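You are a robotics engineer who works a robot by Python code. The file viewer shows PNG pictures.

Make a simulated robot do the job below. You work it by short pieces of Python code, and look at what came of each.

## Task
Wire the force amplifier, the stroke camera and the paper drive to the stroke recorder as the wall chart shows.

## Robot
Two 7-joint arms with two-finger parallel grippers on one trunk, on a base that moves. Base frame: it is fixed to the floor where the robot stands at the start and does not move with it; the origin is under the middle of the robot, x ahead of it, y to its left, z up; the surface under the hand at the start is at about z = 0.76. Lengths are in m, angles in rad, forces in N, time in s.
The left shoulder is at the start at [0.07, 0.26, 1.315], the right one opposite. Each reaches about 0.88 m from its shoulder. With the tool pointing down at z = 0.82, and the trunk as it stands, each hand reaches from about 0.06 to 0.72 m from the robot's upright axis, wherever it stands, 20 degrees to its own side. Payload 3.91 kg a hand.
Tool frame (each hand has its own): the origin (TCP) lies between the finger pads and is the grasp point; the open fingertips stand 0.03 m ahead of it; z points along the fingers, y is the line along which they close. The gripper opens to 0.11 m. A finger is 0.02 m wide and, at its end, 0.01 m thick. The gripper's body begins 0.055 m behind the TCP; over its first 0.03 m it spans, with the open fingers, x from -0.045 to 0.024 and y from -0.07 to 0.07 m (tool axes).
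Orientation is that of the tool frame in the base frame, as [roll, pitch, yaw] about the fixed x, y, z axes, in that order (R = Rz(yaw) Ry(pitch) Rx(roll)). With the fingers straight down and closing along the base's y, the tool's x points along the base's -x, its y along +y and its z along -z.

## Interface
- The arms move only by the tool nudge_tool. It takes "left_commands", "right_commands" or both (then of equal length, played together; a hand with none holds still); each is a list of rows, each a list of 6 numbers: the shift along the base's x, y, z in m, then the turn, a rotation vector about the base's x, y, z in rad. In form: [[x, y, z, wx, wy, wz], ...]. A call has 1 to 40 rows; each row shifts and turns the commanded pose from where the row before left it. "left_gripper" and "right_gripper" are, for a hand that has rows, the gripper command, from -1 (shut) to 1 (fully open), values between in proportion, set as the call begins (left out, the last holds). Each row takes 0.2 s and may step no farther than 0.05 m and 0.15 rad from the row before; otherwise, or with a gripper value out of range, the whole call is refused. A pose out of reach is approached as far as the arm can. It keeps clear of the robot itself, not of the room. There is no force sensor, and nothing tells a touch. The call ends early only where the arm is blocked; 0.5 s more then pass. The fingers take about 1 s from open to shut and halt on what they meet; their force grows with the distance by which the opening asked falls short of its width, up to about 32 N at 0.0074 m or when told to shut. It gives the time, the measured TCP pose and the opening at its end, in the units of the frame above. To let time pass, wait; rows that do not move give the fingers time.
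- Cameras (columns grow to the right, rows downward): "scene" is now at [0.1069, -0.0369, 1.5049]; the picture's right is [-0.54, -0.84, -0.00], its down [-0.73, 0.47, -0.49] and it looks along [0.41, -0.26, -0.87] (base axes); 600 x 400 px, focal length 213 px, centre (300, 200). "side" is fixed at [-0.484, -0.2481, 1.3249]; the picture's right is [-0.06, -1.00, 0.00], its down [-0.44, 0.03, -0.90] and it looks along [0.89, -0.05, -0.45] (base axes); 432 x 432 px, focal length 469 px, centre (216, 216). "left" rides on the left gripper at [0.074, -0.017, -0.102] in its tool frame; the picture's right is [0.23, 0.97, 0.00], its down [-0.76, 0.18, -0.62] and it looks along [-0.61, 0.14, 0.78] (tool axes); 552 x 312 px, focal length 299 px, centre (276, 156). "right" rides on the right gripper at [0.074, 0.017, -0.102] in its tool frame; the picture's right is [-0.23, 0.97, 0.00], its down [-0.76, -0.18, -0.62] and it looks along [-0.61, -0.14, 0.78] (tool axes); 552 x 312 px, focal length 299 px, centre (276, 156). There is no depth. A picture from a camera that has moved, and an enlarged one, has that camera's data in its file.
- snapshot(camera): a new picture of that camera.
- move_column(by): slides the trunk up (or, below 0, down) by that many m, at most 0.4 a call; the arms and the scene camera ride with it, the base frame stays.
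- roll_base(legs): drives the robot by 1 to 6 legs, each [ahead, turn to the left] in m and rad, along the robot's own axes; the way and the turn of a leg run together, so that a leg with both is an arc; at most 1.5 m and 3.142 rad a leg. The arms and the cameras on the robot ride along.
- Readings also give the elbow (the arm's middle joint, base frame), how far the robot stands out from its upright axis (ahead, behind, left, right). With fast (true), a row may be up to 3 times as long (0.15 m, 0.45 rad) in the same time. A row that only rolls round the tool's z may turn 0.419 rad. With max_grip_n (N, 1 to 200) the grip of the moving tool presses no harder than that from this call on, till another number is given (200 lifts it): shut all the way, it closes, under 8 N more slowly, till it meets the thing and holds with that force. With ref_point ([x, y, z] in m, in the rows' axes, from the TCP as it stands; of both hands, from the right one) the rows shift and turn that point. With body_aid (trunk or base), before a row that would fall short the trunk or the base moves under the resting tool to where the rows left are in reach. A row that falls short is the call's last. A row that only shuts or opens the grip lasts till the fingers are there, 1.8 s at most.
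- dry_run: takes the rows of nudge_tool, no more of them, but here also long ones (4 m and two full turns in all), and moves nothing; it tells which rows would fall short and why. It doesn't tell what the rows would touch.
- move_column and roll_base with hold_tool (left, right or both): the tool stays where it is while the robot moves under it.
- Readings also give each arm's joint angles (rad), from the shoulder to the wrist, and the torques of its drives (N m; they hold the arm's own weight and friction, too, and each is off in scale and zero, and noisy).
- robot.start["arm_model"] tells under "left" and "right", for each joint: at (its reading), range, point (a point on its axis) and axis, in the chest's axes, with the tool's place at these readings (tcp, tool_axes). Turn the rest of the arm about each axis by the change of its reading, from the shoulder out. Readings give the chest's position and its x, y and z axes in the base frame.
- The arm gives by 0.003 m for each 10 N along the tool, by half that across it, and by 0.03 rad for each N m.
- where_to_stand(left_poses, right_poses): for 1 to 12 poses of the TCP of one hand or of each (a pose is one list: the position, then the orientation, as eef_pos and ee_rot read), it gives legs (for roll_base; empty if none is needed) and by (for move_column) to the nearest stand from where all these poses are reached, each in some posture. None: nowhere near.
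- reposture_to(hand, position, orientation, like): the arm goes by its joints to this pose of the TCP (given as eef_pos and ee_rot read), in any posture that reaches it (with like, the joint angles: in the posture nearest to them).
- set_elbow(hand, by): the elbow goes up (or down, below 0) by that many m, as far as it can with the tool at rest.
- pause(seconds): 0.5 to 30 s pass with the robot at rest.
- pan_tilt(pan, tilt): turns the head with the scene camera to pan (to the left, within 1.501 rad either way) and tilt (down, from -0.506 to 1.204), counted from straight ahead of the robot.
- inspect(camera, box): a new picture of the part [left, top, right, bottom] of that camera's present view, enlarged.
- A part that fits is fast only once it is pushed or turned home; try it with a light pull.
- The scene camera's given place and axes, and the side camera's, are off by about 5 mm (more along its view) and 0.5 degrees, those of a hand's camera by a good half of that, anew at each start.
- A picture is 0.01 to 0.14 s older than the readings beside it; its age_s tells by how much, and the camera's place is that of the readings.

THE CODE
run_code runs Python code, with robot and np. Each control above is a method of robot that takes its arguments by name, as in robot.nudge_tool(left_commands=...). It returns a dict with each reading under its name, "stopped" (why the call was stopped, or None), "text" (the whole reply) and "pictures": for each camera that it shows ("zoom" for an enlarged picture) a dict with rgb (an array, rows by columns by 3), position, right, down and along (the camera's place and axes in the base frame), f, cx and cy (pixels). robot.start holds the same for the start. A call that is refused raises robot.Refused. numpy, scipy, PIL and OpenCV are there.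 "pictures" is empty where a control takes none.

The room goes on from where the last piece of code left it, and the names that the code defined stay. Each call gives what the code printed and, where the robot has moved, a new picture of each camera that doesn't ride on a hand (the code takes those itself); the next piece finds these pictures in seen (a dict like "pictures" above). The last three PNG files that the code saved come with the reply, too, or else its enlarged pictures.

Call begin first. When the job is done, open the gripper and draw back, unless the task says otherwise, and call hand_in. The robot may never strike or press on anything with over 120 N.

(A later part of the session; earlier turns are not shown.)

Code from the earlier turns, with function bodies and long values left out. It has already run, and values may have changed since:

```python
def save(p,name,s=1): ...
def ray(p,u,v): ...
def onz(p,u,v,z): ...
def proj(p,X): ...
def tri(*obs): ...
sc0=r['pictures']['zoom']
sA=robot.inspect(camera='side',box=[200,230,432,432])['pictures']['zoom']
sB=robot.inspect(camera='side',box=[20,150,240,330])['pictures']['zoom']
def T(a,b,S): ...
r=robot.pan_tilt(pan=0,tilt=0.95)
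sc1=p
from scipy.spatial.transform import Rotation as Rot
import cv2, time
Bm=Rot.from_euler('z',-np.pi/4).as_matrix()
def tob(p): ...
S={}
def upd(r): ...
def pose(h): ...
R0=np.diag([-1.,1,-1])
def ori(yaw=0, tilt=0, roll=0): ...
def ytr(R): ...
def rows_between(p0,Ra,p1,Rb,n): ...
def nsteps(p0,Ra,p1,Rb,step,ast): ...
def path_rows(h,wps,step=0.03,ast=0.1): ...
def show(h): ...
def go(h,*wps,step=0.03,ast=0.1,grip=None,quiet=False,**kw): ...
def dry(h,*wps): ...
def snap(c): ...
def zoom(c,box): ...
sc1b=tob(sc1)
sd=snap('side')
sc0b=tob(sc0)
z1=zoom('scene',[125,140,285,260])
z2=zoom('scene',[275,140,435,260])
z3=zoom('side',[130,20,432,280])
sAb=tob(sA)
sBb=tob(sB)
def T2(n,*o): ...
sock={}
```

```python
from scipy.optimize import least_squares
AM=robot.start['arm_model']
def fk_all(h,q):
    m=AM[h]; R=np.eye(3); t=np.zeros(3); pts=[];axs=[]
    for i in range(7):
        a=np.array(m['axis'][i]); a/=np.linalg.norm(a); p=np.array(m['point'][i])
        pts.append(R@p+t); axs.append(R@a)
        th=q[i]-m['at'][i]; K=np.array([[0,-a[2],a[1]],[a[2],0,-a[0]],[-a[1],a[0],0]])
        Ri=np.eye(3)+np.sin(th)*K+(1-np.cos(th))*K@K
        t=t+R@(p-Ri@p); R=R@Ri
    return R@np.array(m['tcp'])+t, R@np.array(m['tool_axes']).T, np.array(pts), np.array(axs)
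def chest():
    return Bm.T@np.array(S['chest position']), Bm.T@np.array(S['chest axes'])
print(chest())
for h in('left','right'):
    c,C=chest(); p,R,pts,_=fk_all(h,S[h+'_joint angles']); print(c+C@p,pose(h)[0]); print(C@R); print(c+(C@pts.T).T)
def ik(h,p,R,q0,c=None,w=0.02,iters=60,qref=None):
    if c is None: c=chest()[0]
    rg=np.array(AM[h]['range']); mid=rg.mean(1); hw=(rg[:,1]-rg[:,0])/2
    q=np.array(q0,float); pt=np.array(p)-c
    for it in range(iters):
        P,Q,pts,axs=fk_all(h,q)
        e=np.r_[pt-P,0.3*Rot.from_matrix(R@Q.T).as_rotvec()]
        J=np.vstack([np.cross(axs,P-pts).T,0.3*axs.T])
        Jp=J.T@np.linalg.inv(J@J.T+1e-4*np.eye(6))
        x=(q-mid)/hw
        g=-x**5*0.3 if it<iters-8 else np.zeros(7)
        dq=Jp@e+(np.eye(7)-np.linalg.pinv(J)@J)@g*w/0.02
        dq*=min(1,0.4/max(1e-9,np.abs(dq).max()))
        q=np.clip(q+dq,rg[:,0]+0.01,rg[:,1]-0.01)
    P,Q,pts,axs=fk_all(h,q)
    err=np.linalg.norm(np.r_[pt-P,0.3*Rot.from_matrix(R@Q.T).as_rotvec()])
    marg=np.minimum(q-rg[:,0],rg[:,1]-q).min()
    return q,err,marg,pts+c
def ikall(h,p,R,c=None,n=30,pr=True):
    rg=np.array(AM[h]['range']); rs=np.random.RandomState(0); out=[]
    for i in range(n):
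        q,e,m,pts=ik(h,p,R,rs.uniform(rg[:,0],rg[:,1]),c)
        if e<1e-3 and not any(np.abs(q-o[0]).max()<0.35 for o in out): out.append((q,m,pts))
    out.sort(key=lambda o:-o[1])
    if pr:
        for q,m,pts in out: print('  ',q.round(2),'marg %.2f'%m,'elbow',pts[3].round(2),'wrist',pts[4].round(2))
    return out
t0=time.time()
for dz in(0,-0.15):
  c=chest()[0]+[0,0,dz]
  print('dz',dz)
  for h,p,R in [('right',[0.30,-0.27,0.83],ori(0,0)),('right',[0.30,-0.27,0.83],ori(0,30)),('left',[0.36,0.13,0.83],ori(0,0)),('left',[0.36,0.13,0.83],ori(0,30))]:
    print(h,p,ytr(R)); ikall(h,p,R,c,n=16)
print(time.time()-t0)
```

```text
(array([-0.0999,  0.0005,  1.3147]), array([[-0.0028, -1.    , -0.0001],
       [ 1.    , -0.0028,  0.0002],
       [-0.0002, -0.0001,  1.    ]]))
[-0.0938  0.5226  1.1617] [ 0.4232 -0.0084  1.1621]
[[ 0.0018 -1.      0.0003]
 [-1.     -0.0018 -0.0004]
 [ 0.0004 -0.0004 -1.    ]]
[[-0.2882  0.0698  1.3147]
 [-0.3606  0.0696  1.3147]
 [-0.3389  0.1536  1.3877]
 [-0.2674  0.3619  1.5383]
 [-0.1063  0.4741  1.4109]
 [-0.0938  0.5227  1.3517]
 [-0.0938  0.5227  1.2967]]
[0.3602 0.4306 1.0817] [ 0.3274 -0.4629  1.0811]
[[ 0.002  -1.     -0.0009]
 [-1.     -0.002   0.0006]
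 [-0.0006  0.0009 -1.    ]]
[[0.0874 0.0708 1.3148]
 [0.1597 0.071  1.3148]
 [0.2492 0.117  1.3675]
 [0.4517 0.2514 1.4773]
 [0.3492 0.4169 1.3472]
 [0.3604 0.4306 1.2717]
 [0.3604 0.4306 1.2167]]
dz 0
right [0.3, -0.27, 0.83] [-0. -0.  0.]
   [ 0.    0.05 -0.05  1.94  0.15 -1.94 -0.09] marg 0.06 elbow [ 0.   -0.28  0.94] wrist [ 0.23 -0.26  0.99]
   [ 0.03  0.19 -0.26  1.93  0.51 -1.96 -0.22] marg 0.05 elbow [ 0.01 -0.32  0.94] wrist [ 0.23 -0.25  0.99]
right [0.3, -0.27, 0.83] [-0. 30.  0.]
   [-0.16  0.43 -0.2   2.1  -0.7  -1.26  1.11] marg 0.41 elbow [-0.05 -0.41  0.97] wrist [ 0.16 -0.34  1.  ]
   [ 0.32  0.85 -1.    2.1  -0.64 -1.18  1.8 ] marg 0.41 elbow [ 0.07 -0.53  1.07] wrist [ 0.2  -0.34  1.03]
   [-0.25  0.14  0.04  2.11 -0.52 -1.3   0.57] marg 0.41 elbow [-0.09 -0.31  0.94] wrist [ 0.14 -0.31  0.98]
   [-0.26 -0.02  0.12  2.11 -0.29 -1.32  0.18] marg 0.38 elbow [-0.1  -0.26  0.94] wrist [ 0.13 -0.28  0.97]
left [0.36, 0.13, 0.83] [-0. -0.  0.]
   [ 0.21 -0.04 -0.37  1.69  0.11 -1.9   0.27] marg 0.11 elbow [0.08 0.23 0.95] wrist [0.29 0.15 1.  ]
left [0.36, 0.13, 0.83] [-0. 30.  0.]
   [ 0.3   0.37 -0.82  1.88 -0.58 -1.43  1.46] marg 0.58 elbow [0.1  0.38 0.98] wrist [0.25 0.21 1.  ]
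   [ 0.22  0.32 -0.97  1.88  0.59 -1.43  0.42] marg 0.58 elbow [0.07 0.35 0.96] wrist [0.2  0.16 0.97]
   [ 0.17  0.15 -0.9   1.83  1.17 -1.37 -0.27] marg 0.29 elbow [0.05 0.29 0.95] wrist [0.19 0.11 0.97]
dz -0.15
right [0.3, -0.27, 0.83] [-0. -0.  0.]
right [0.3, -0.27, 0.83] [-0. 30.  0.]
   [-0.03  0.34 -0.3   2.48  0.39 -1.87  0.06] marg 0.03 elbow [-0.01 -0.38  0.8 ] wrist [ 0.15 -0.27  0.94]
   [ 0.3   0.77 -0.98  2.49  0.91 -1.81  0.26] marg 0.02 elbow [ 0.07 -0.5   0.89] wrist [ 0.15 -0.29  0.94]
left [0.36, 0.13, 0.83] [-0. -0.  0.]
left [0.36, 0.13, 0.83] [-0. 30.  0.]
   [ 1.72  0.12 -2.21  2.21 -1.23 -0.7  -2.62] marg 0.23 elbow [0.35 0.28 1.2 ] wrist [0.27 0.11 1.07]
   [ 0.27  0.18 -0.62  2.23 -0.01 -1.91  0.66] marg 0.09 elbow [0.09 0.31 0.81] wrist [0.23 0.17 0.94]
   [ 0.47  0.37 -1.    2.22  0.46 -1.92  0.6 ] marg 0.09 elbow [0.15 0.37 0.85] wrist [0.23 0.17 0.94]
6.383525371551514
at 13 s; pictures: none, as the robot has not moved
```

```python
def chest():
    return Bm.T@np.array(S['chest position']), Bm.T@np.array(S['chest axes']).T
def onplane(p,u,v,P0,n):
    o,d=ray(p,u,v); n=np.array(n,float); return o+d*((np.array(P0)-o)@n)/(d@n)
print('corner',onplane(z1,150/2,0,[.772,0,0],[1,0,0]),onplane(z1,345/2,125,[.772,0,0],[1,0,0]))
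print('left wall foot',onz(sc1b,365/2,655/2,0),onz(sc1b,400/2,520/2,0))
print('cabinet',onz(sc1b,930/2,630/2,0))
for cu,cz in[(-0.1,1.315),(0.0,1.315),(0.0,1.42)]:
  c=np.array([cu,0,cz]); print('=== chest',c)
  for n,h,p,R in [('yelL','left',[.367,.55,.79],ori(90,15)),('yelR','left',[.36,0,.79],ori(-90,15)),('yelR','right',[.36,0,.79],ori(-90,15)),('blueL','left',[.66,.45,.79],ori(90,15)),('blueR','right',[.66,-.126,.79],ori(-90,5)),('redL','left',[.705,.37,.79],ori(90,10,-15)),('DATA','left',[.465,-.02,.83],ori(0,15)),('CAM','right',[.305,-.21,.83],ori(0,15)),('PIN','right',[.57,-.26,.83],ori(0,10))]:
    print(n,h); o=ikall(h,p,R,c,n=14,pr=False)
    for q,m,pts in o[:3]: print('     ',q.round(2),'marg %.2f'%m,'elbow',pts[3].round(2))
```

```text
corner [0.772  0.6971 0.9178] [0.772  0.6945 0.6756]
left wall foot [0.1506 0.7187 0.    ] [0.5734 0.7253 0.    ]
cabinet [ 0.2107 -1.0417  0.    ]
=== chest [-0.1    0.     1.315]
yelL left
      [ 0.23  0.35  0.36  1.33 -0.46 -1.57  1.6 ] marg 0.44 elbow [0.08 0.4  0.98]
      [ 1.03 -0.06  1.65  1.22  1.02 -0.34 -1.01] marg 0.34 elbow [0.29 0.27 1.12]
      [ 0.32  0.48  0.29  1.17 -1.16 -1.46  2.3 ] marg 0.31 elbow [0.1  0.44 1.01]
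yelR left
      [ 0.23 -0.31 -0.06  1.37 -0.82 -1.6  -0.63] marg 0.09 elbow [0.08 0.14 0.97]
      [ 0.18 -0.31 -0.31  1.43  0.32 -1.61 -1.53] marg 0.09 elbow [0.06 0.14 0.97]
      [ 0.19 -0.31 -0.16  1.43 -0.35 -1.61 -1.01] marg 0.09 elbow [0.07 0.14 0.97]
yelR right
      [ 0.47 -0.18 -0.99  1.14  0.62 -1.82  1.9 ] marg 0.19 elbow [ 0.15 -0.17  0.99]
      [ 1.14 -0.29 -1.97  0.86 -1.35 -0.23 -1.9 ] marg 0.11 elbow [ 0.29 -0.12  1.16]
blueL left
blueR right
redL left
DATA left
      [ 0.65 -0.14 -0.66  1.06 -0.84 -1.4   1.49] marg 0.26 elbow [0.21 0.19 1.03]
      [ 0.49 -0.26 -0.67  1.14  0.53 -1.46  0.18] marg 0.14 elbow [0.16 0.14 1.01]
CAM right
      [-0.1   0.05 -0.17  2.03 -0.12 -1.67  0.3 ] marg 0.34 elbow [-0.04 -0.27  0.94]
      [-0.01  0.25 -0.55  2.02  0.63 -1.68 -0.03] marg 0.32 elbow [-0.01 -0.34  0.94]
      [ 1.02  0.6  -1.7   1.98 -1.25 -0.84  2.86] marg 0.14 elbow [ 0.25 -0.45  1.14]
PIN right
      [ 0.8   0.17 -0.22  0.75 -0.87 -1.23  0.93] marg 0.57 elbow [ 0.26 -0.32  1.08]
      [ 1.15  0.26 -1.41  0.6  -1.08 -0.3   1.79] marg 0.39 elbow [ 0.31 -0.33  1.17]
      [ 0.67 -0.04  0.01  0.94  0.26 -1.43 -0.24] marg 0.36 elbow [ 0.23 -0.25  1.04]
=== chest [0.    0.    1.315]
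yelL left
      [ 0.    0.23  0.6   1.64 -0.49 -1.63  1.46] marg 0.37 elbow [0.1  0.36 0.95]
      [ 1.02  1.12 -1.81  1.59 -0.94 -0.48 -2.7 ] marg 0.30 elbow [0.23 0.59 1.21]
      [ 0.99 -0.11  1.77  1.58  1.01 -0.52 -1.29] marg 0.29 elbow [0.38 0.25 1.1 ]
yelR left
      [ 0.93  0.2  -1.67  1.65 -1.07 -0.59  1.24] marg 0.40 elbow [0.37 0.3  1.09]
      [-0.03 -0.19 -0.58  1.71  0.56 -1.66 -1.55] marg 0.22 elbow [0.09 0.17 0.95]
      [-0.08 -0.27 -0.3   1.73 -0.3  -1.66 -0.99] marg 0.14 elbow [0.07 0.15 0.95]
yelR right
      [ 1.16 -0.27 -2.1   1.32 -1.35 -0.26 -1.44] marg 0.12 elbow [ 0.39 -0.13  1.16]
      [ 0.35 -0.05 -1.21  1.48  0.58 -1.96  2.16] marg 0.04 elbow [ 0.21 -0.21  0.97]
blueL left
blueR right
redL left
      [ 0.84  0.13 -0.1   0.45  0.01 -1.02  1.57] marg 0.42 elbow [0.37 0.31 1.09]
      [ 1.16  0.08  2.53  0.26  0.41  0.55 -1.02] marg 0.03 elbow [0.4  0.31 1.14]
DATA left
      [ 0.35 -0.07 -0.94  1.53  0.41 -1.65  0.53] marg 0.33 elbow [0.22 0.21 0.97]
      [ 0.33 -0.1  -0.71  1.53 -0.44 -1.65  1.15] marg 0.30 elbow [0.21 0.2  0.97]
      [ 0.39 -0.1  -1.06  1.47  0.9  -1.65  0.16] marg 0.30 elbow [0.23 0.2  0.98]
CAM right
      [-0.07  0.55 -0.93  2.25  0.69 -1.63  0.35] marg 0.27 elbow [ 0.07 -0.44  0.98]
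      [-0.34  0.2  -0.29  2.25 -0.13 -1.62  0.48] marg 0.26 elbow [-0.03 -0.33  0.95]
      [ 1.18  0.41 -2.2   2.24 -1.23 -1.01 -2.87] marg 0.13 elbow [ 0.39 -0.39  1.16]
PIN right
      [ 0.35  0.   -0.05  1.47  0.18 -1.65 -0.14] marg 0.36 elbow [ 0.23 -0.26  0.97]
      [ 0.39  0.01 -0.17  1.42  0.68 -1.65 -0.52] marg 0.36 elbow [ 0.24 -0.26  0.98]
      [ 0.39 -0.01  0.17  1.42 -0.67 -1.65  0.51] marg 0.36 elbow [ 0.24 -0.26  0.98]
=== chest [0.   0.   1.42]
yelL left
      [-0.02  0.39  0.28  1.27 -0.43 -1.26  1.71] marg 0.75 elbow [0.09 0.41 1.07]
      [ 0.65 -0.09  1.48  1.19  0.86 -0.63 -0.69] marg 0.31 elbow [0.3  0.26 1.12]
      [ 0.92  0.9  -2.03  1.24 -0.63 -0.34 -2.73] marg 0.27 elbow [0.27 0.54 1.25]
yelR left
      [ 0.26  0.07 -0.77  1.27 -0.91 -1.04  0.07] marg 0.47 elbow [0.19 0.26 1.06]
      [ 0.08 -0.07 -0.46  1.32 -0.67 -1.23 -0.46] marg 0.33 elbow [0.13 0.22 1.05]
      [-0.   -0.16 -0.36  1.36 -0.37 -1.3  -0.85] marg 0.24 elbow [0.1  0.19 1.05]
yelR right
      [ 0.24 -0.17 -1.05  1.07  0.59 -1.56  2.02] marg 0.23 elbow [ 0.17 -0.17  1.07]
      [ 0.72 -0.23 -1.59  0.77 -1.29 -0.83 -2.15] marg 0.18 elbow [ 0.31 -0.14  1.15]
blueL left
blueR right
redL left
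DATA left
      [ 0.5  -0.02 -1.03  1.15 -0.61 -1.23  1.6 ] marg 0.38 elbow [0.26 0.23 1.1 ]
      [ 0.27 -0.15 -0.83  1.19  0.33 -1.29  0.52] marg 0.26 elbow [0.19 0.18 1.07]
CAM right
      [ 0.03  0.6  -0.88  1.9  -0.56 -1.23  1.54] marg 0.61 elbow [ 0.1  -0.46  1.1 ]
      [-0.3   0.3  -0.47  1.92  0.08 -1.28  0.48] marg 0.60 elbow [-0.01 -0.36  1.06]
      [-0.38 -0.   -0.27  1.9   0.52 -1.24 -0.28] marg 0.40 elbow [-0.04 -0.25  1.06]
PIN right
      [ 0.54  0.28 -0.46  0.98 -0.86 -1.03  1.15] marg 0.60 elbow [ 0.28 -0.35  1.12]
      [ 0.36 -0.05  0.04  1.11  0.2  -1.3  -0.22] marg 0.35 elbow [ 0.23 -0.24  1.08]
at 13 s; pictures: none, as the robot has not moved
```

```python
r=upd(robot.move_column(by=0.10)); print(S['chest position'],S['trunk travel left (down, up)'])
def repost(h,p,R,like):
    q,e,m,pts=ik(h,p,R,like); print('aim',q.round(2),e,m,pts[3])
    r=upd(robot.reposture_to(hand=h,position=list(map(float,Bm@np.array(p))),orientation=list(map(float,Rot.from_matrix(Bm@R).as_euler('xyz'))),like=list(map(float,q))))
    show(h); return r
for h,p in(('right',[0.30,-0.33,1.05]),('left',[0.33,0.22,1.08])):
    print(h); ikall(h,p,ori(0,35),n=14)
```

```text
[-0.0698, 0.0697, 1.4147] [-0.925, 0.015]
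right
   [-0.14  0.18 -0.08  2.42  0.81 -1.68 -0.62] marg 0.10 elbow [-0.05 -0.33  1.04] wrist [ 0.14 -0.29  1.16]
   [ 1.18  1.1  -1.78  2.42 -0.94 -1.09  2.55] marg 0.10 elbow [ 0.15 -0.58  1.33] wrist [ 0.22 -0.37  1.27]
left
   [ 0.03  0.28 -0.37  2.41  0.06 -1.78  0.4 ] marg 0.10 elbow [0.01 0.35 1.05] wrist [0.17 0.25 1.18]
   [ 0.62  0.75 -1.4   2.42  0.85 -1.74  0.6 ] marg 0.09 elbow [0.15 0.5  1.18] wrist [0.18 0.26 1.19]
   [ 1.71  0.24 -2.4   2.43 -1.32 -1.   -2.45] marg 0.08 elbow [0.34 0.33 1.44] wrist [0.24 0.18 1.3 ]
at 15 s; pictures: scene, side
```

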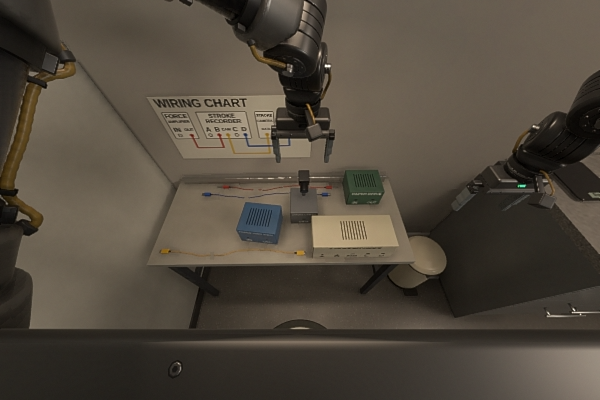

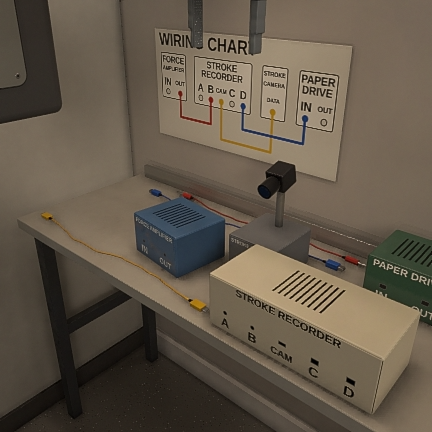

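```python
r=repost('right',[0.38,-0.33,1.03],ori(0,35),[0,0.35,-0.4,2.2,0,-1.6,0.4]); print(r['text'][:200])
r=repost('left',[0.40,0.24,1.05],ori(0,35),[0.1,0.3,-0.4,2.2,0,-1.6,0.4]); print(r['text'][:200])
```

```text
aim [ 0.06  0.02  0.02  2.15  0.83 -1.62 -0.84] 3.885778046794364e-16 0.36557162751524874 [ 0.0261 -0.2698  1.0393]
right [ 0.3799 -0.3297  1.0311] [ 0.11 35.01 -0.07] gap 0.1098 q [ 0.06  0.01  0.03  2.15  0.8  -1.61 -0.83] elbow [ 0.03 -0.27  1.04]
time_s: 19.7
left_eef_pos: [0.2941, -0.3047, 1.2617]
left_ee_rot: [3.139, -0.001, 2.353]
left_finger_gap: 0.1103
left_joint angles: [2.286, -0.194, -2.391, 1.567, -0.586, 0.703, -2.89]
left_joint torq
aim [ 0.13  0.23 -0.36  2.16  0.39 -1.64  0.03] 2.208532497866752e-16 0.3508359584798937 [0.046  0.3366 1.0487]
left [0.4003 0.2402 1.0492] [-0.18 35.18 -0.07] gap 0.1103 q [ 0.12  0.22 -0.35  2.16  0.41 -1.62 -0.  ] elbow [0.04 0.33 1.05]
time_s: 24.6
left_eef_pos: [0.4529, -0.1132, 1.0492]
left_ee_rot: [-3.14, 0.614, 2.354]
left_finger_gap: 0.1103
left_joint angles: [0.115, 0.223, -0.347, 2.162, 0.414, -1.625, -0.002]
left_joint torqu
at 25 s; pictures: scene, side
```

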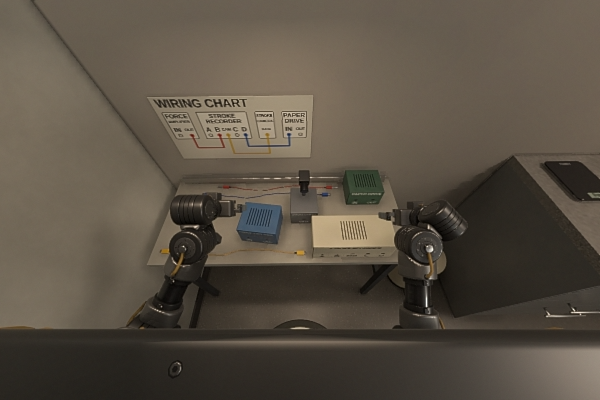

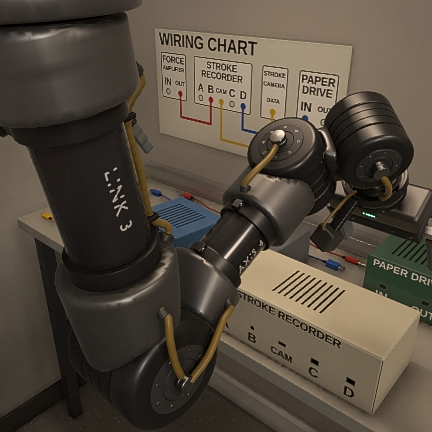

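```python
W=[([0.27,-0.27,0.95],ori(0,40)),([0.27,-0.25,0.83],ori(0,48))]
dry('right',*W)
go('right',*W)
pr=snap('right'); save(pr,'a.png',2); print(pr['position'])
```

```text
right hand would fall short: row 1, 2, 3, 4 (row 1: the arm would meet the robot's body; short by 0.012 m and 0.0 rad; another posture of the arm reaches the last pose; with body_aid the robot looks for a place from which the rows are in reach)
right [ 0.336  -0.3062  0.998 ] [ 0.07 36.9  -0.12] gap 0.1098 q [ 0.01 -0.17  0.06  2.19  1.3  -1.47 -1.45] elbow [ 0.01 -0.2   1.04]
[ 0.2157 -0.2888  1.0362]
at 27 s; pictures: scene, side, a.png
```

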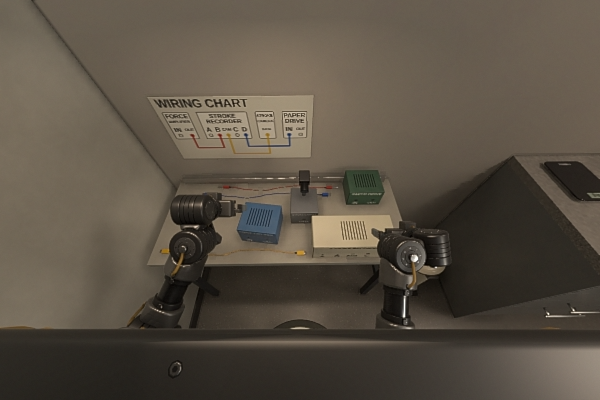

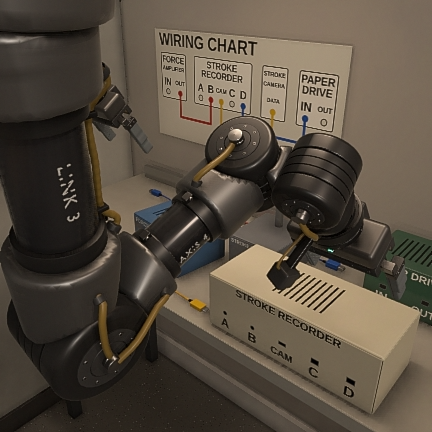

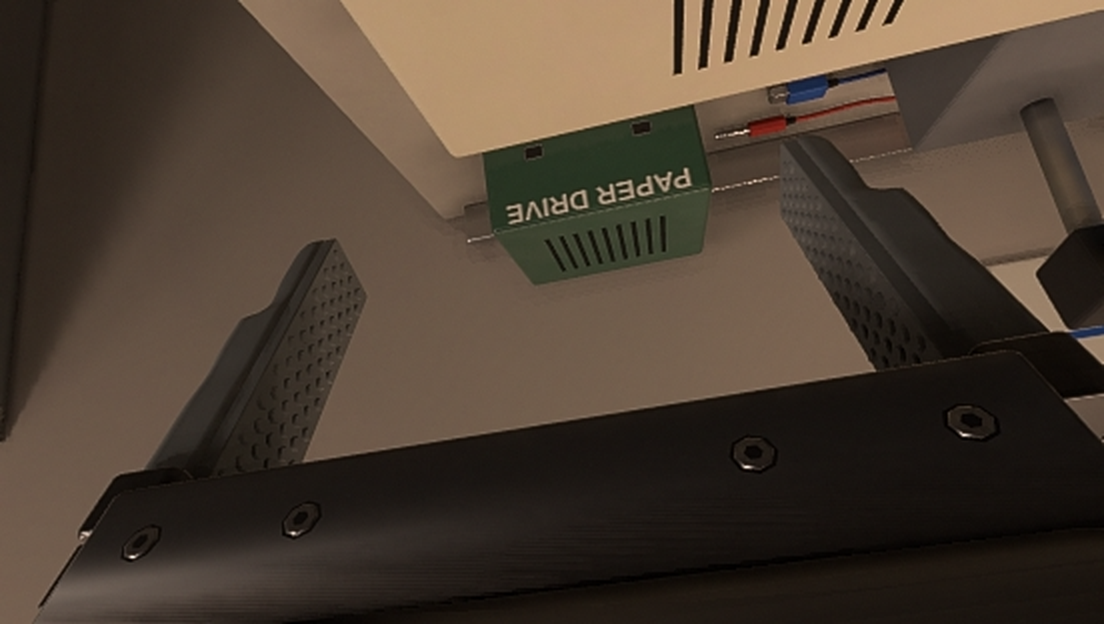

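```python
def ok(h,*wps,pr=True):
    rows=path_rows(h,wps,0.03,0.1)
    if len(rows)>40: rows=path_rows(h,wps,0.06,0.2)
    t=robot.dry_run(**{h+'_commands':rows})['text']
    good='every row is in reach' in t
    if not good and pr: print(t)
    return good
def mv(h,*wps,**kw):
    if ok(h,*wps): return go(h,*wps,**kw)
    raise RuntimeError('not in reach')
def elbow(h,by):
    r=upd(robot.set_elbow(hand=h,by=by)); show(h); return r
r=repost('right',[0.33,-0.30,0.99],ori(0,40),[0.1,0.6,-0.8,2.2,0,-1.4,0.8])
print(ok('right',*W))
```

```text
aim [-0.08  0.71 -0.35  2.2  -0.51 -1.17  1.23] 1.3273863317993015e-15 0.30950704414656505 [-0.0248 -0.4946  1.1199]
right [ 0.3308 -0.3     0.9893] [-0.09 39.94 -0.03] gap 0.1098 q [-0.07  0.7  -0.36  2.21 -0.54 -1.18  1.26] elbow [-0.02 -0.5   1.12]
True
at 30 s; pictures: scene, side
```

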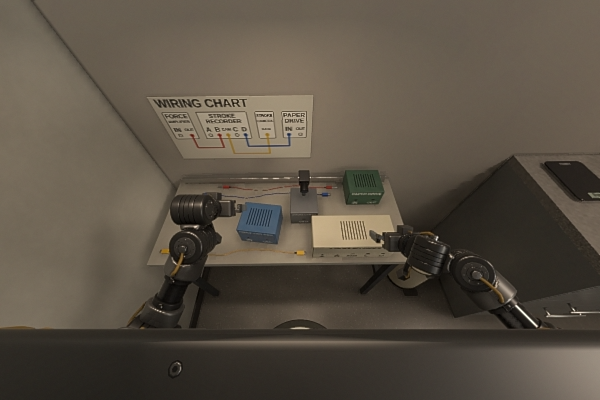

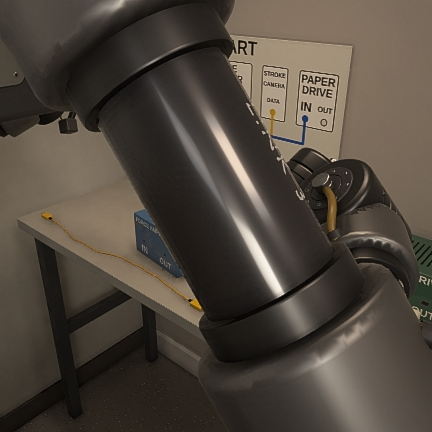

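```python
mv('right',*W)
def flip(p):
    q=dict(p); H,Wd=p['rgb'].shape[:2]
    q['rgb']=p['rgb'][::-1,::-1].copy(); q['right']=-p['right']; q['down']=-p['down']; q['cx']=Wd-p['cx']; q['cy']=H-p['cy']; return q
SZ={'left':(552,312),'right':(552,312),'scene':(600,400),'side':(432,432)}
def look(c,X,k=6,base=None):
    # enlarged picture centred on bench point X (flipped upright for hand cameras)
    if base is None: base=snap(c)
    u,v=proj(base,X); w,h=SZ[c]; bw,bh=w/k,h/k
    l=np.clip(u-bw/2,0,w-bw); t=np.clip(v-bh/2,0,h-bh)
    z=zoom(c,[l,t,l+bw,t+bh])
    return flip(z) if c in('left','right') else z
pr=snap('right'); save(flip(pr),'a.png',2); print(pr['position'])
zs=[look('right',sock[n],6,pr) for n in('B','CAM','C','D')]
print([z['rgb'].shape for z in zs])
def grid(ps,name,cols=2,s=1):
    ims=[p['rgb'] if isinstance(p,dict) else p for p in ps]
    H=max(i.shape[0] for i in ims); Wd=max(i.shape[1] for i in ims)
    rows=-(-len(ims)//cols); G=np.zeros((H*rows,Wd*cols,3),np.uint8)
    for i,im in enumerate(ims): G[(i//cols)*H:(i//cols)*H+im.shape[0],(i%cols)*Wd:(i%cols)*Wd+im.shape[1]]=im
    save({'rgb':G},name,s)
grid(zs,'b.png')
```

```text
right [ 0.2688 -0.2469  0.8314] [-0.06 47.9   0.06] gap 0.1098 q [-0.35  0.35 -0.53  1.78  0.43 -0.55  0.29] elbow [-0.13 -0.38  1.06]
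[ 0.1423 -0.2305  0.8458]
[(312, 552, 3), (312, 552, 3), (312, 552, 3), (312, 552, 3)]
at 32 s; pictures: scene, side, a.png, b.png
```

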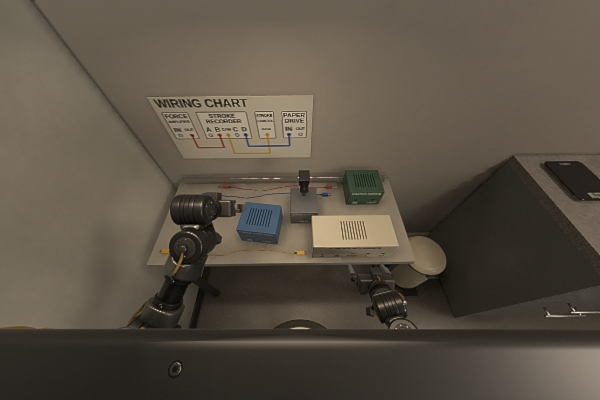

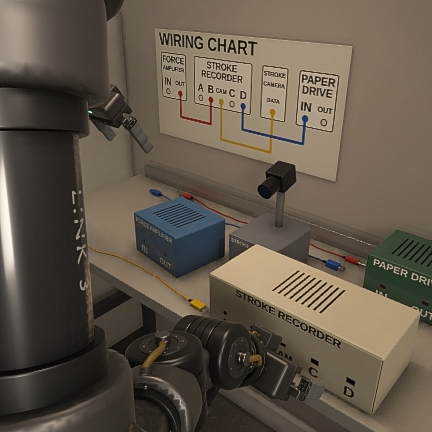

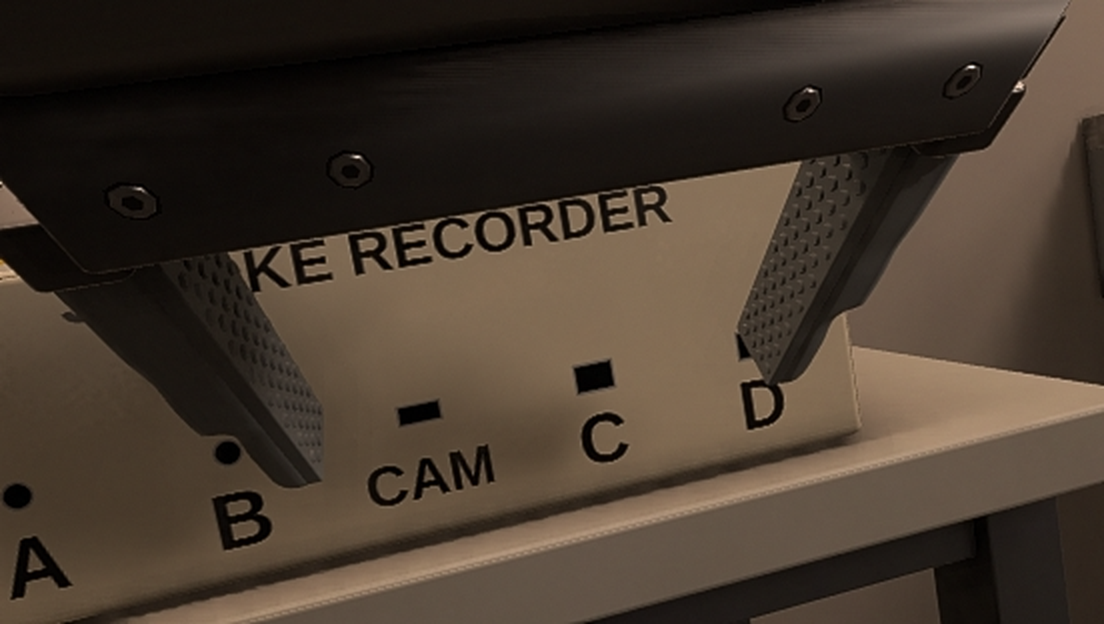

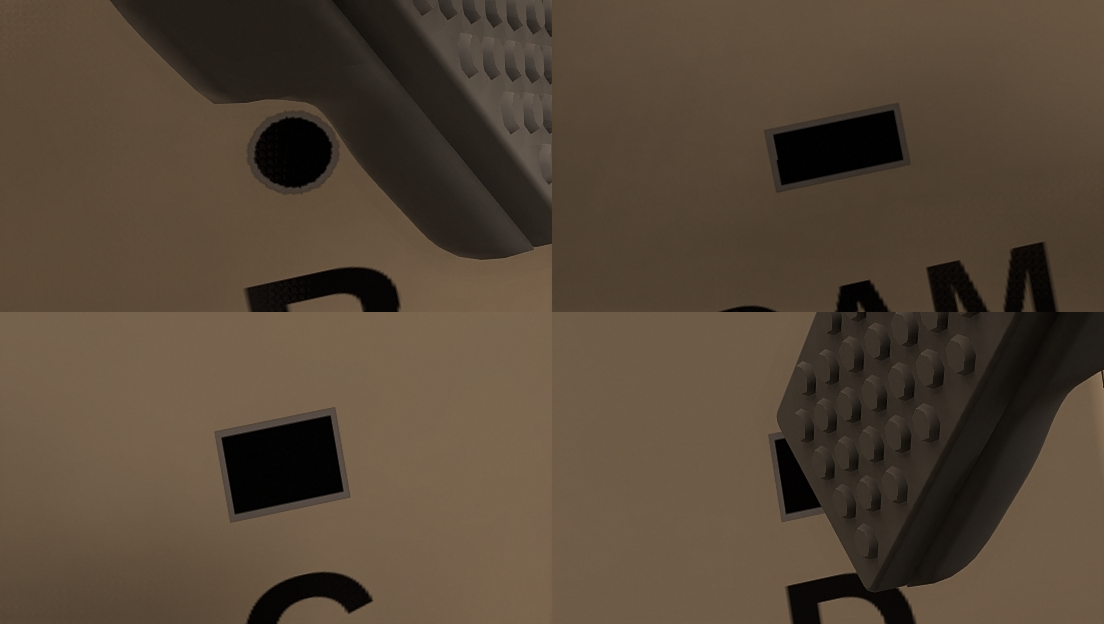

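```python
def bright(p,g=0.45):
    q=dict(p); q['rgb']=(255*(p['rgb']/255.)**g).astype(np.uint8); return q
go('right',([0.285,-0.235,0.815],ori(0,50)))
pr2=snap('right')
zs2=[look('right',sock[n],6,pr2) for n in('CAM','C')]
grid([bright(z) for z in zs[:1]+zs[2:3]+zs2],'b.png',2,1.4)
```

```text
right [ 0.2847 -0.237   0.814 ] [-0.03 49.9   0.13] gap 0.1098 q [-0.3   0.31 -0.55  1.67  0.44 -0.47  0.29] elbow [-0.11 -0.36  1.06]
at 33 s; pictures: scene, side, b.png
```

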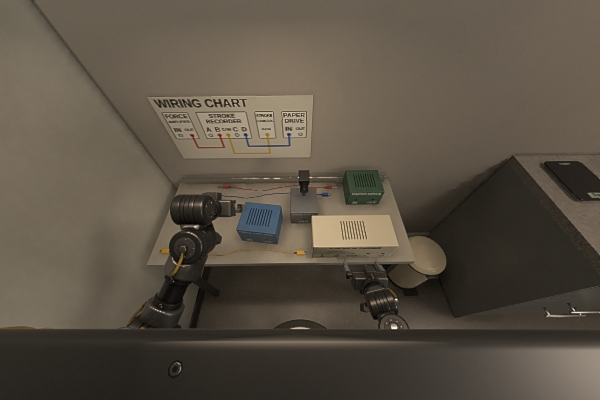

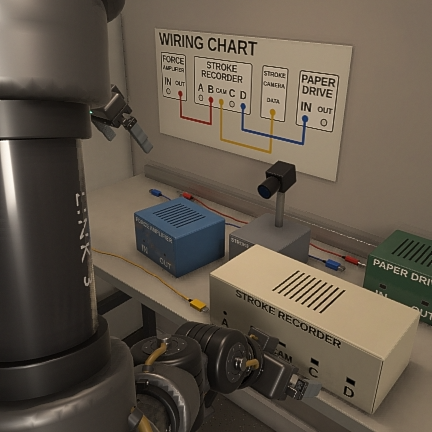

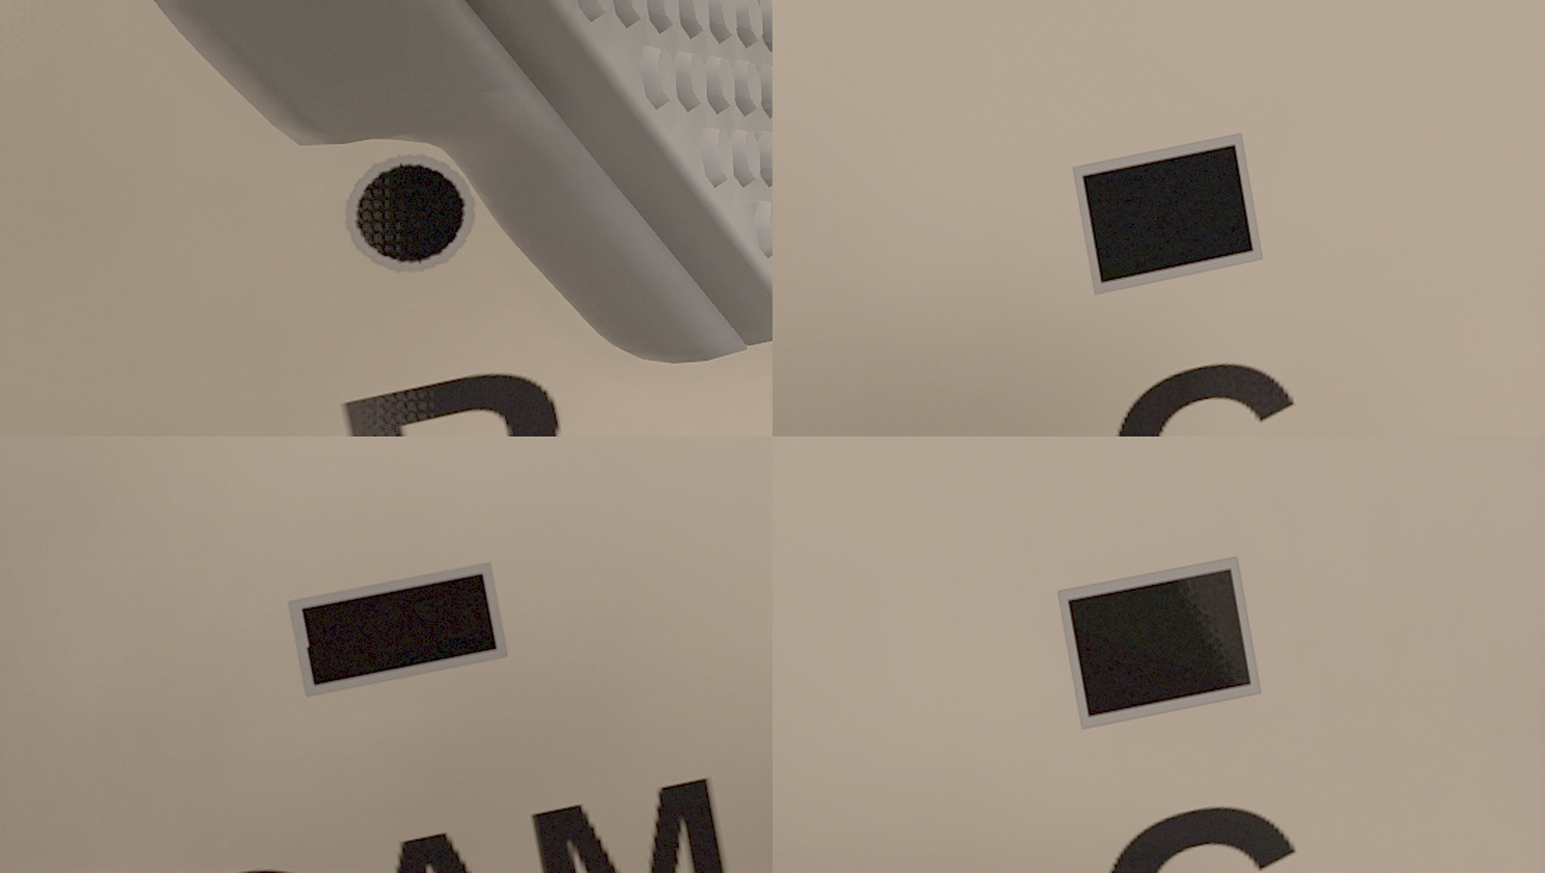

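```python
mv('right',([0.25,-0.30,0.86],ori(0,45)))
Wl=[([0.33,0.15,0.97],ori(-10,30)),([0.32,0.04,0.86],ori(-15,25))]
print(ok('left',*Wl))
```

```text
right [ 0.2495 -0.299   0.8612] [ 0.02 45.15 -0.43] gap 0.1098 q [-0.43  0.5  -0.45  1.92  0.34 -0.65  0.4 ] elbow [-0.14 -0.43  1.09]
True
at 34 s; pictures: scene, side
```

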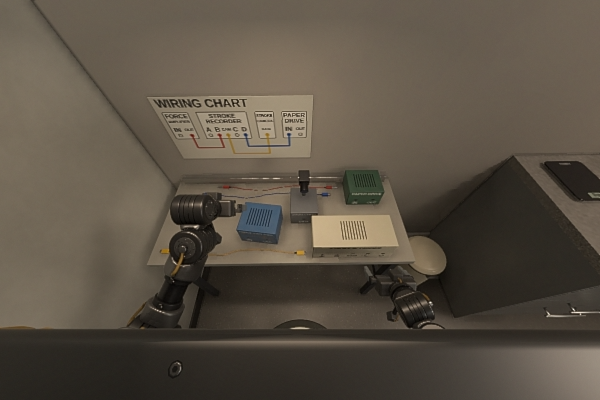

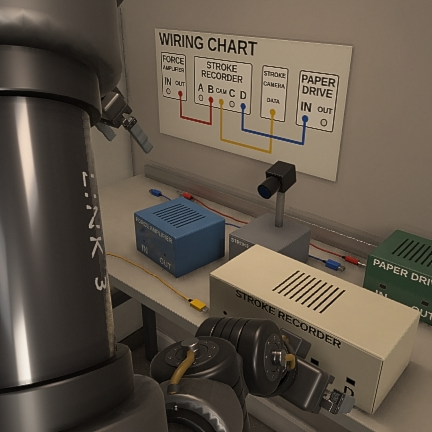

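```python
mv('left',*Wl)
pl=snap('left'); save(flip(pl),'a.png',2)
yR=np.array([0.36,-0.003,0.767]); sock['DATA']=np.array([0.4994,-0.019,0.8062])
zy=look('left',yR+[0,-0.003,0],4,pl); zd=look('left',sock['DATA'],6,pl)
save(bright(zy,0.7),'b.png',2); save(bright(zd,0.7),'c.png',2)
```

```text
left [0.3216 0.039  0.8614] [-14.81  24.98   0.34] gap 0.1103 q [ 0.13  0.14 -0.93  1.66  0.32 -1.28  0.38] elbow [0.04 0.29 1.04]
at 37 s; pictures: scene, side, a.png, b.png, c.png
```

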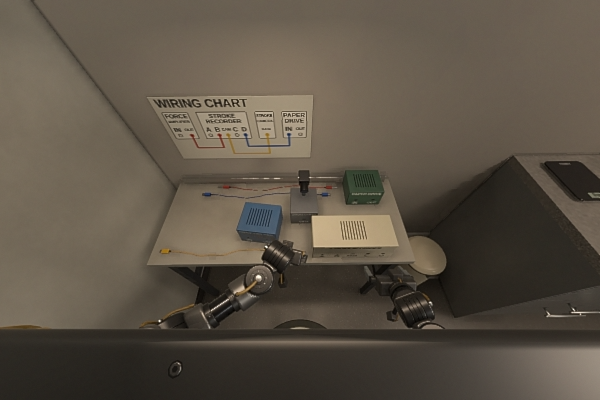

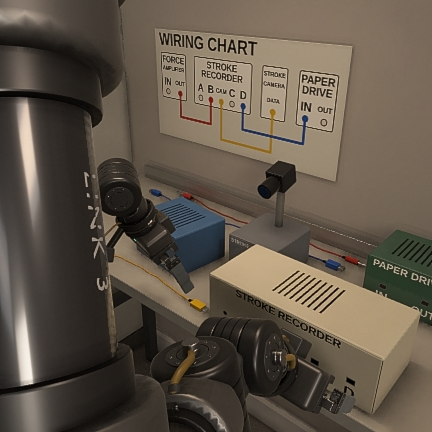

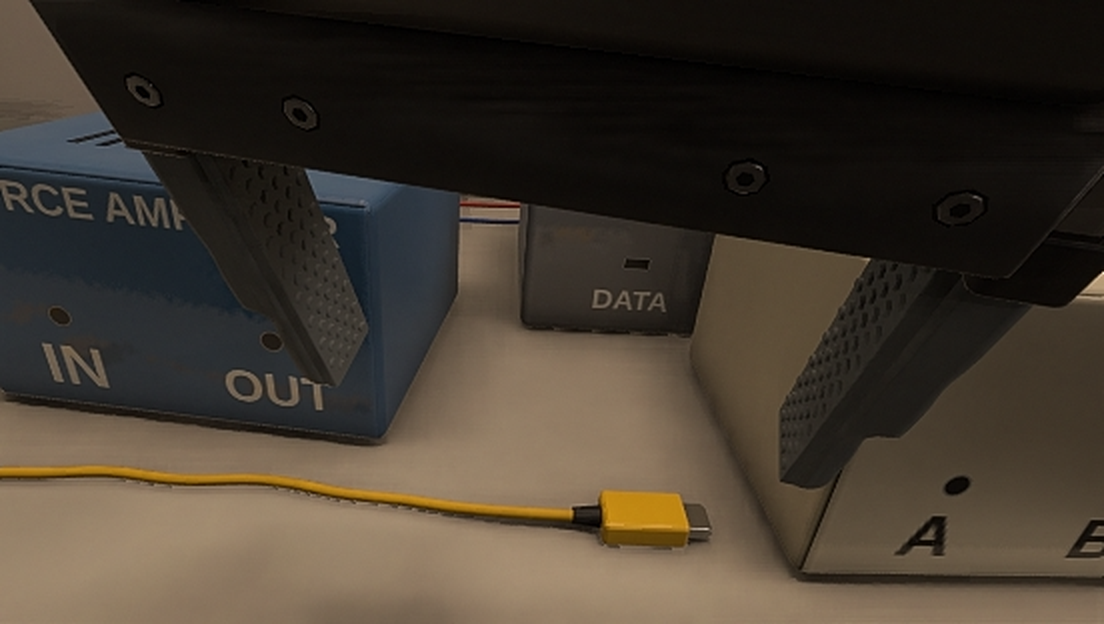

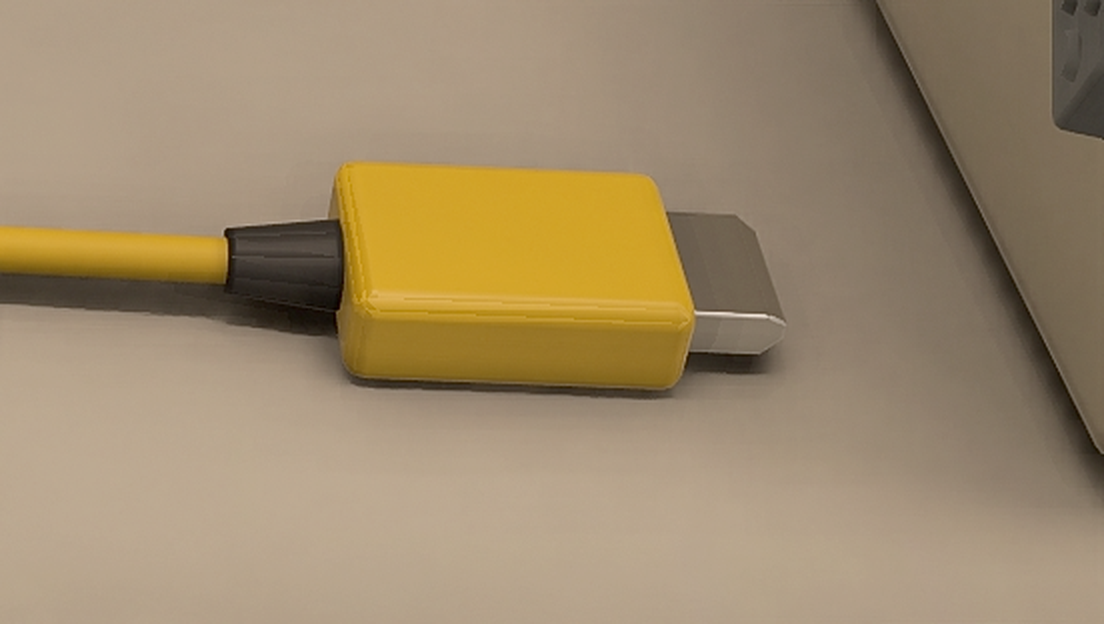

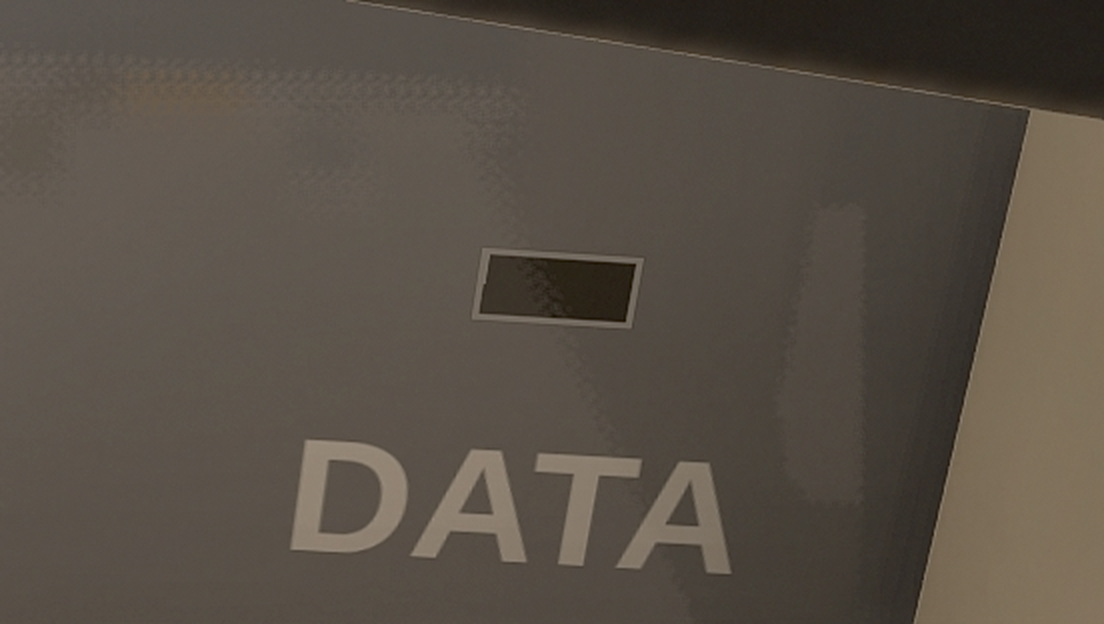

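```python
def gcmd(gap): return float(np.clip(gap/0.11*2-1,-1,1))
def ortho(p,O,ex,ey,xr,yr,res=0.0002,gridmm=10,g=1.0,lab=True):
    # picture warped onto plane O+a*ex+b*ey; a grows right, b grows up
    a=np.arange(xr[0],xr[1],res); b=np.arange(yr[1],yr[0],-res)
    A,Bb=np.meshgrid(a,b); X=np.array(O)+A[...,None]*np.array(ex)+Bb[...,None]*np.array(ey)
    d=X-p['position']; z=d@p['along']
    U=p['cx']+p['f']*(d@p['right'])/z-0.5; V=p['cy']+p['f']*(d@p['down'])/z-0.5
    im=cv2.remap(np.ascontiguousarray(p['rgb']),U.astype(np.float32),V.astype(np.float32),cv2.INTER_CUBIC)
    im=(255*(im/255.)**g).astype(np.uint8)
    if gridmm:
        ov=im.copy(); gs=gridmm/1000
        for x in np.arange(np.ceil(xr[0]/gs),xr[1]/gs):
            c=int(round((x*gs-xr[0])/res)); cv2.line(ov,(c,0),(c,im.shape[0]),(0,255,255),1)
            if lab: cv2.putText(im,'%d'%round(x*gridmm),(c+2,12),0,0.38,(255,255,255),1); cv2.putText(ov,'%d'%round(x*gridmm),(c+2,12),0,0.38,(255,255,255),1)
        for y in np.arange(np.ceil(yr[0]/gs),yr[1]/gs):
            c=int(round((yr[1]-y*gs)/res)); cv2.line(ov,(0,c),(im.shape[1],c),(0,255,255),1)
            if lab: cv2.putText(im,'%d'%round(y*gridmm),(2,c-2),0,0.38,(255,255,255),1); cv2.putText(ov,'%d'%round(y*gridmm),(2,c-2),0,0.38,(255,255,255),1)
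        im=cv2.addWeighted(im,0.75,ov,0.25,0)
    return im
P=np.array([0.36,0.03,0.98]); d=P+[0,0,0.08]-sd['position']; d/=np.linalg.norm(d)
yaw=np.degrees(np.arctan2(d[1],d[0]))-90; roll=np.degrees(np.arcsin(d[2])); print(yaw,roll)
mv('left',([0.33,0.04,0.96],ori(-25,15)),(P,ori(yaw,0,roll)),grip=gcmd(0.02))
p,R=pose('left'); z=look('side',p-0.09*R[:,2],2.2)
save({'rgb':ortho(z,p,-R[:,0],-R[:,2],(-0.14,0.12),(-0.05,0.26),0.0003,10,0.6)},'a.png')
```

```text
-43.887456044115574 -19.21812900419191
left [0.36   0.0322 0.978 ] [-43.63  -0.12 -19.4 ] gap 0.0198 q [ 1.29  0.19 -1.77  1.44 -1.13  0.06  2.04] elbow [0.33 0.3  1.3 ]
at 42 s; pictures: scene, side, a.png
```

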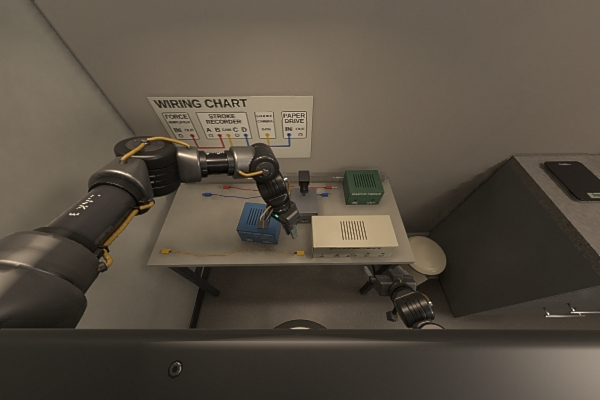

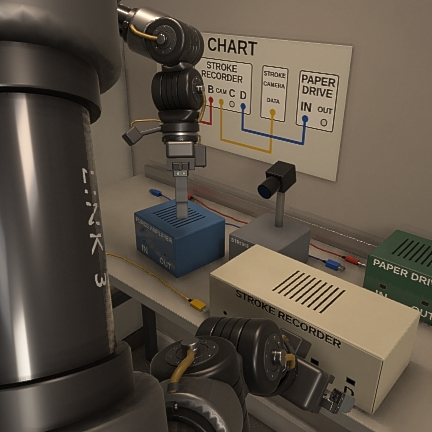

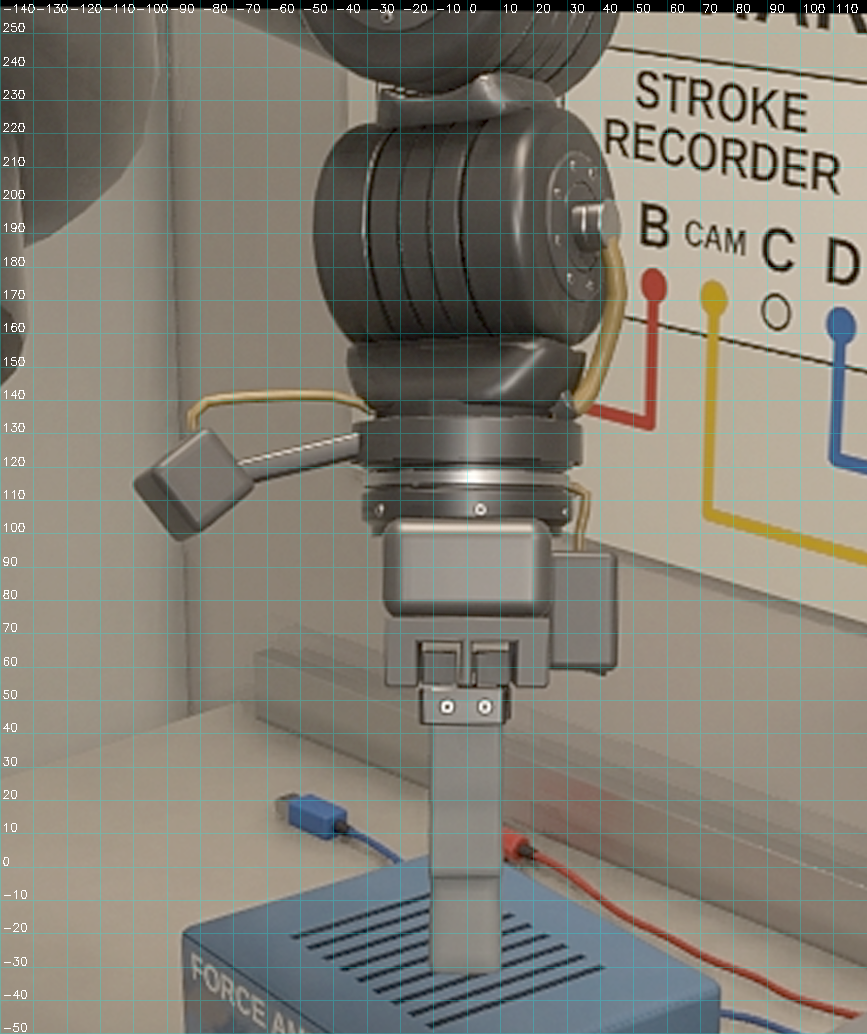

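```python
yaw2=yaw+90
mv('left',(P,ori(yaw2,roll,0)))
p,R=pose('left'); z=look('side',p-0.05*R[:,2],3.5); print(R[:,0],d)
save({'rgb':ortho(z,p,-R[:,1],-R[:,2],(-0.09,0.09),(-0.045,0.15),0.0002,10,0.6)},'a.png')
```

```text
left hand would fall short: row 13, 14, 15, 16 (row 13: joint 5, 7 at its end (1 is at the shoulder); short by 0.002 m and 0.087 rad; another posture of the arm reaches the last pose; with body_aid the robot looks for a place from which the rows are in reach)
Traceback (most recent call last):
  File "code20", line 3, in <module>
    mv('left',(P,ori(yaw2,roll,0)))
    ~~^^^^^^^^^^^^^^^^^^^^^^^^^^^^^
  File "code14", line 11, in mv
    raise RuntimeError('not in reach')
RuntimeError: not in reach
at 42 s; pictures: scene, side
```

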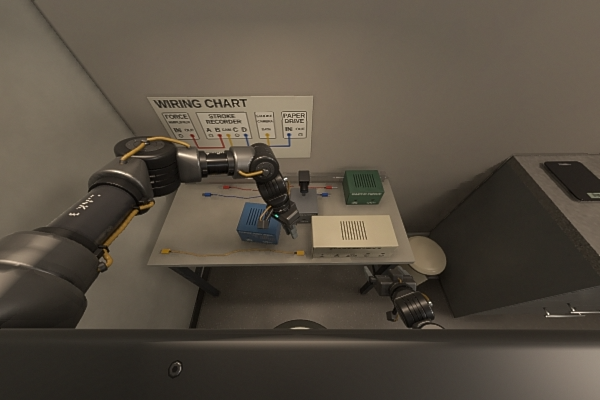

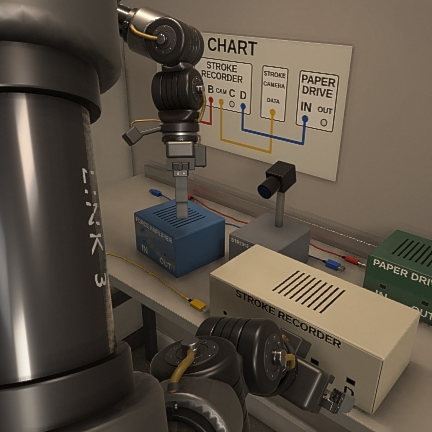

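```python
p,R=pose('left')
mv('left',(P,R@Rot.from_euler('z',90,degrees=True).as_matrix()))
p,R=pose('left'); z=look('side',p-0.05*R[:,2],3.5); print(R[:,0],d)
save({'rgb':ortho(z,p,R[:,1],-R[:,2],(-0.09,0.09),(-0.045,0.15),0.0002,10,0.6)},'a.png')
```

```text
left [0.3594 0.0296 0.9801] [-133.62   19.25   -0.14] gap 0.0198 q [ 1.43  0.14 -2.04  1.48 -0.88  0.18  0.6 ] elbow [0.34 0.29 1.35]
[ 0.6507  0.684  -0.3297] [ 0.6546  0.6805 -0.3292]
at 45 s; pictures: scene, side, a.png
```

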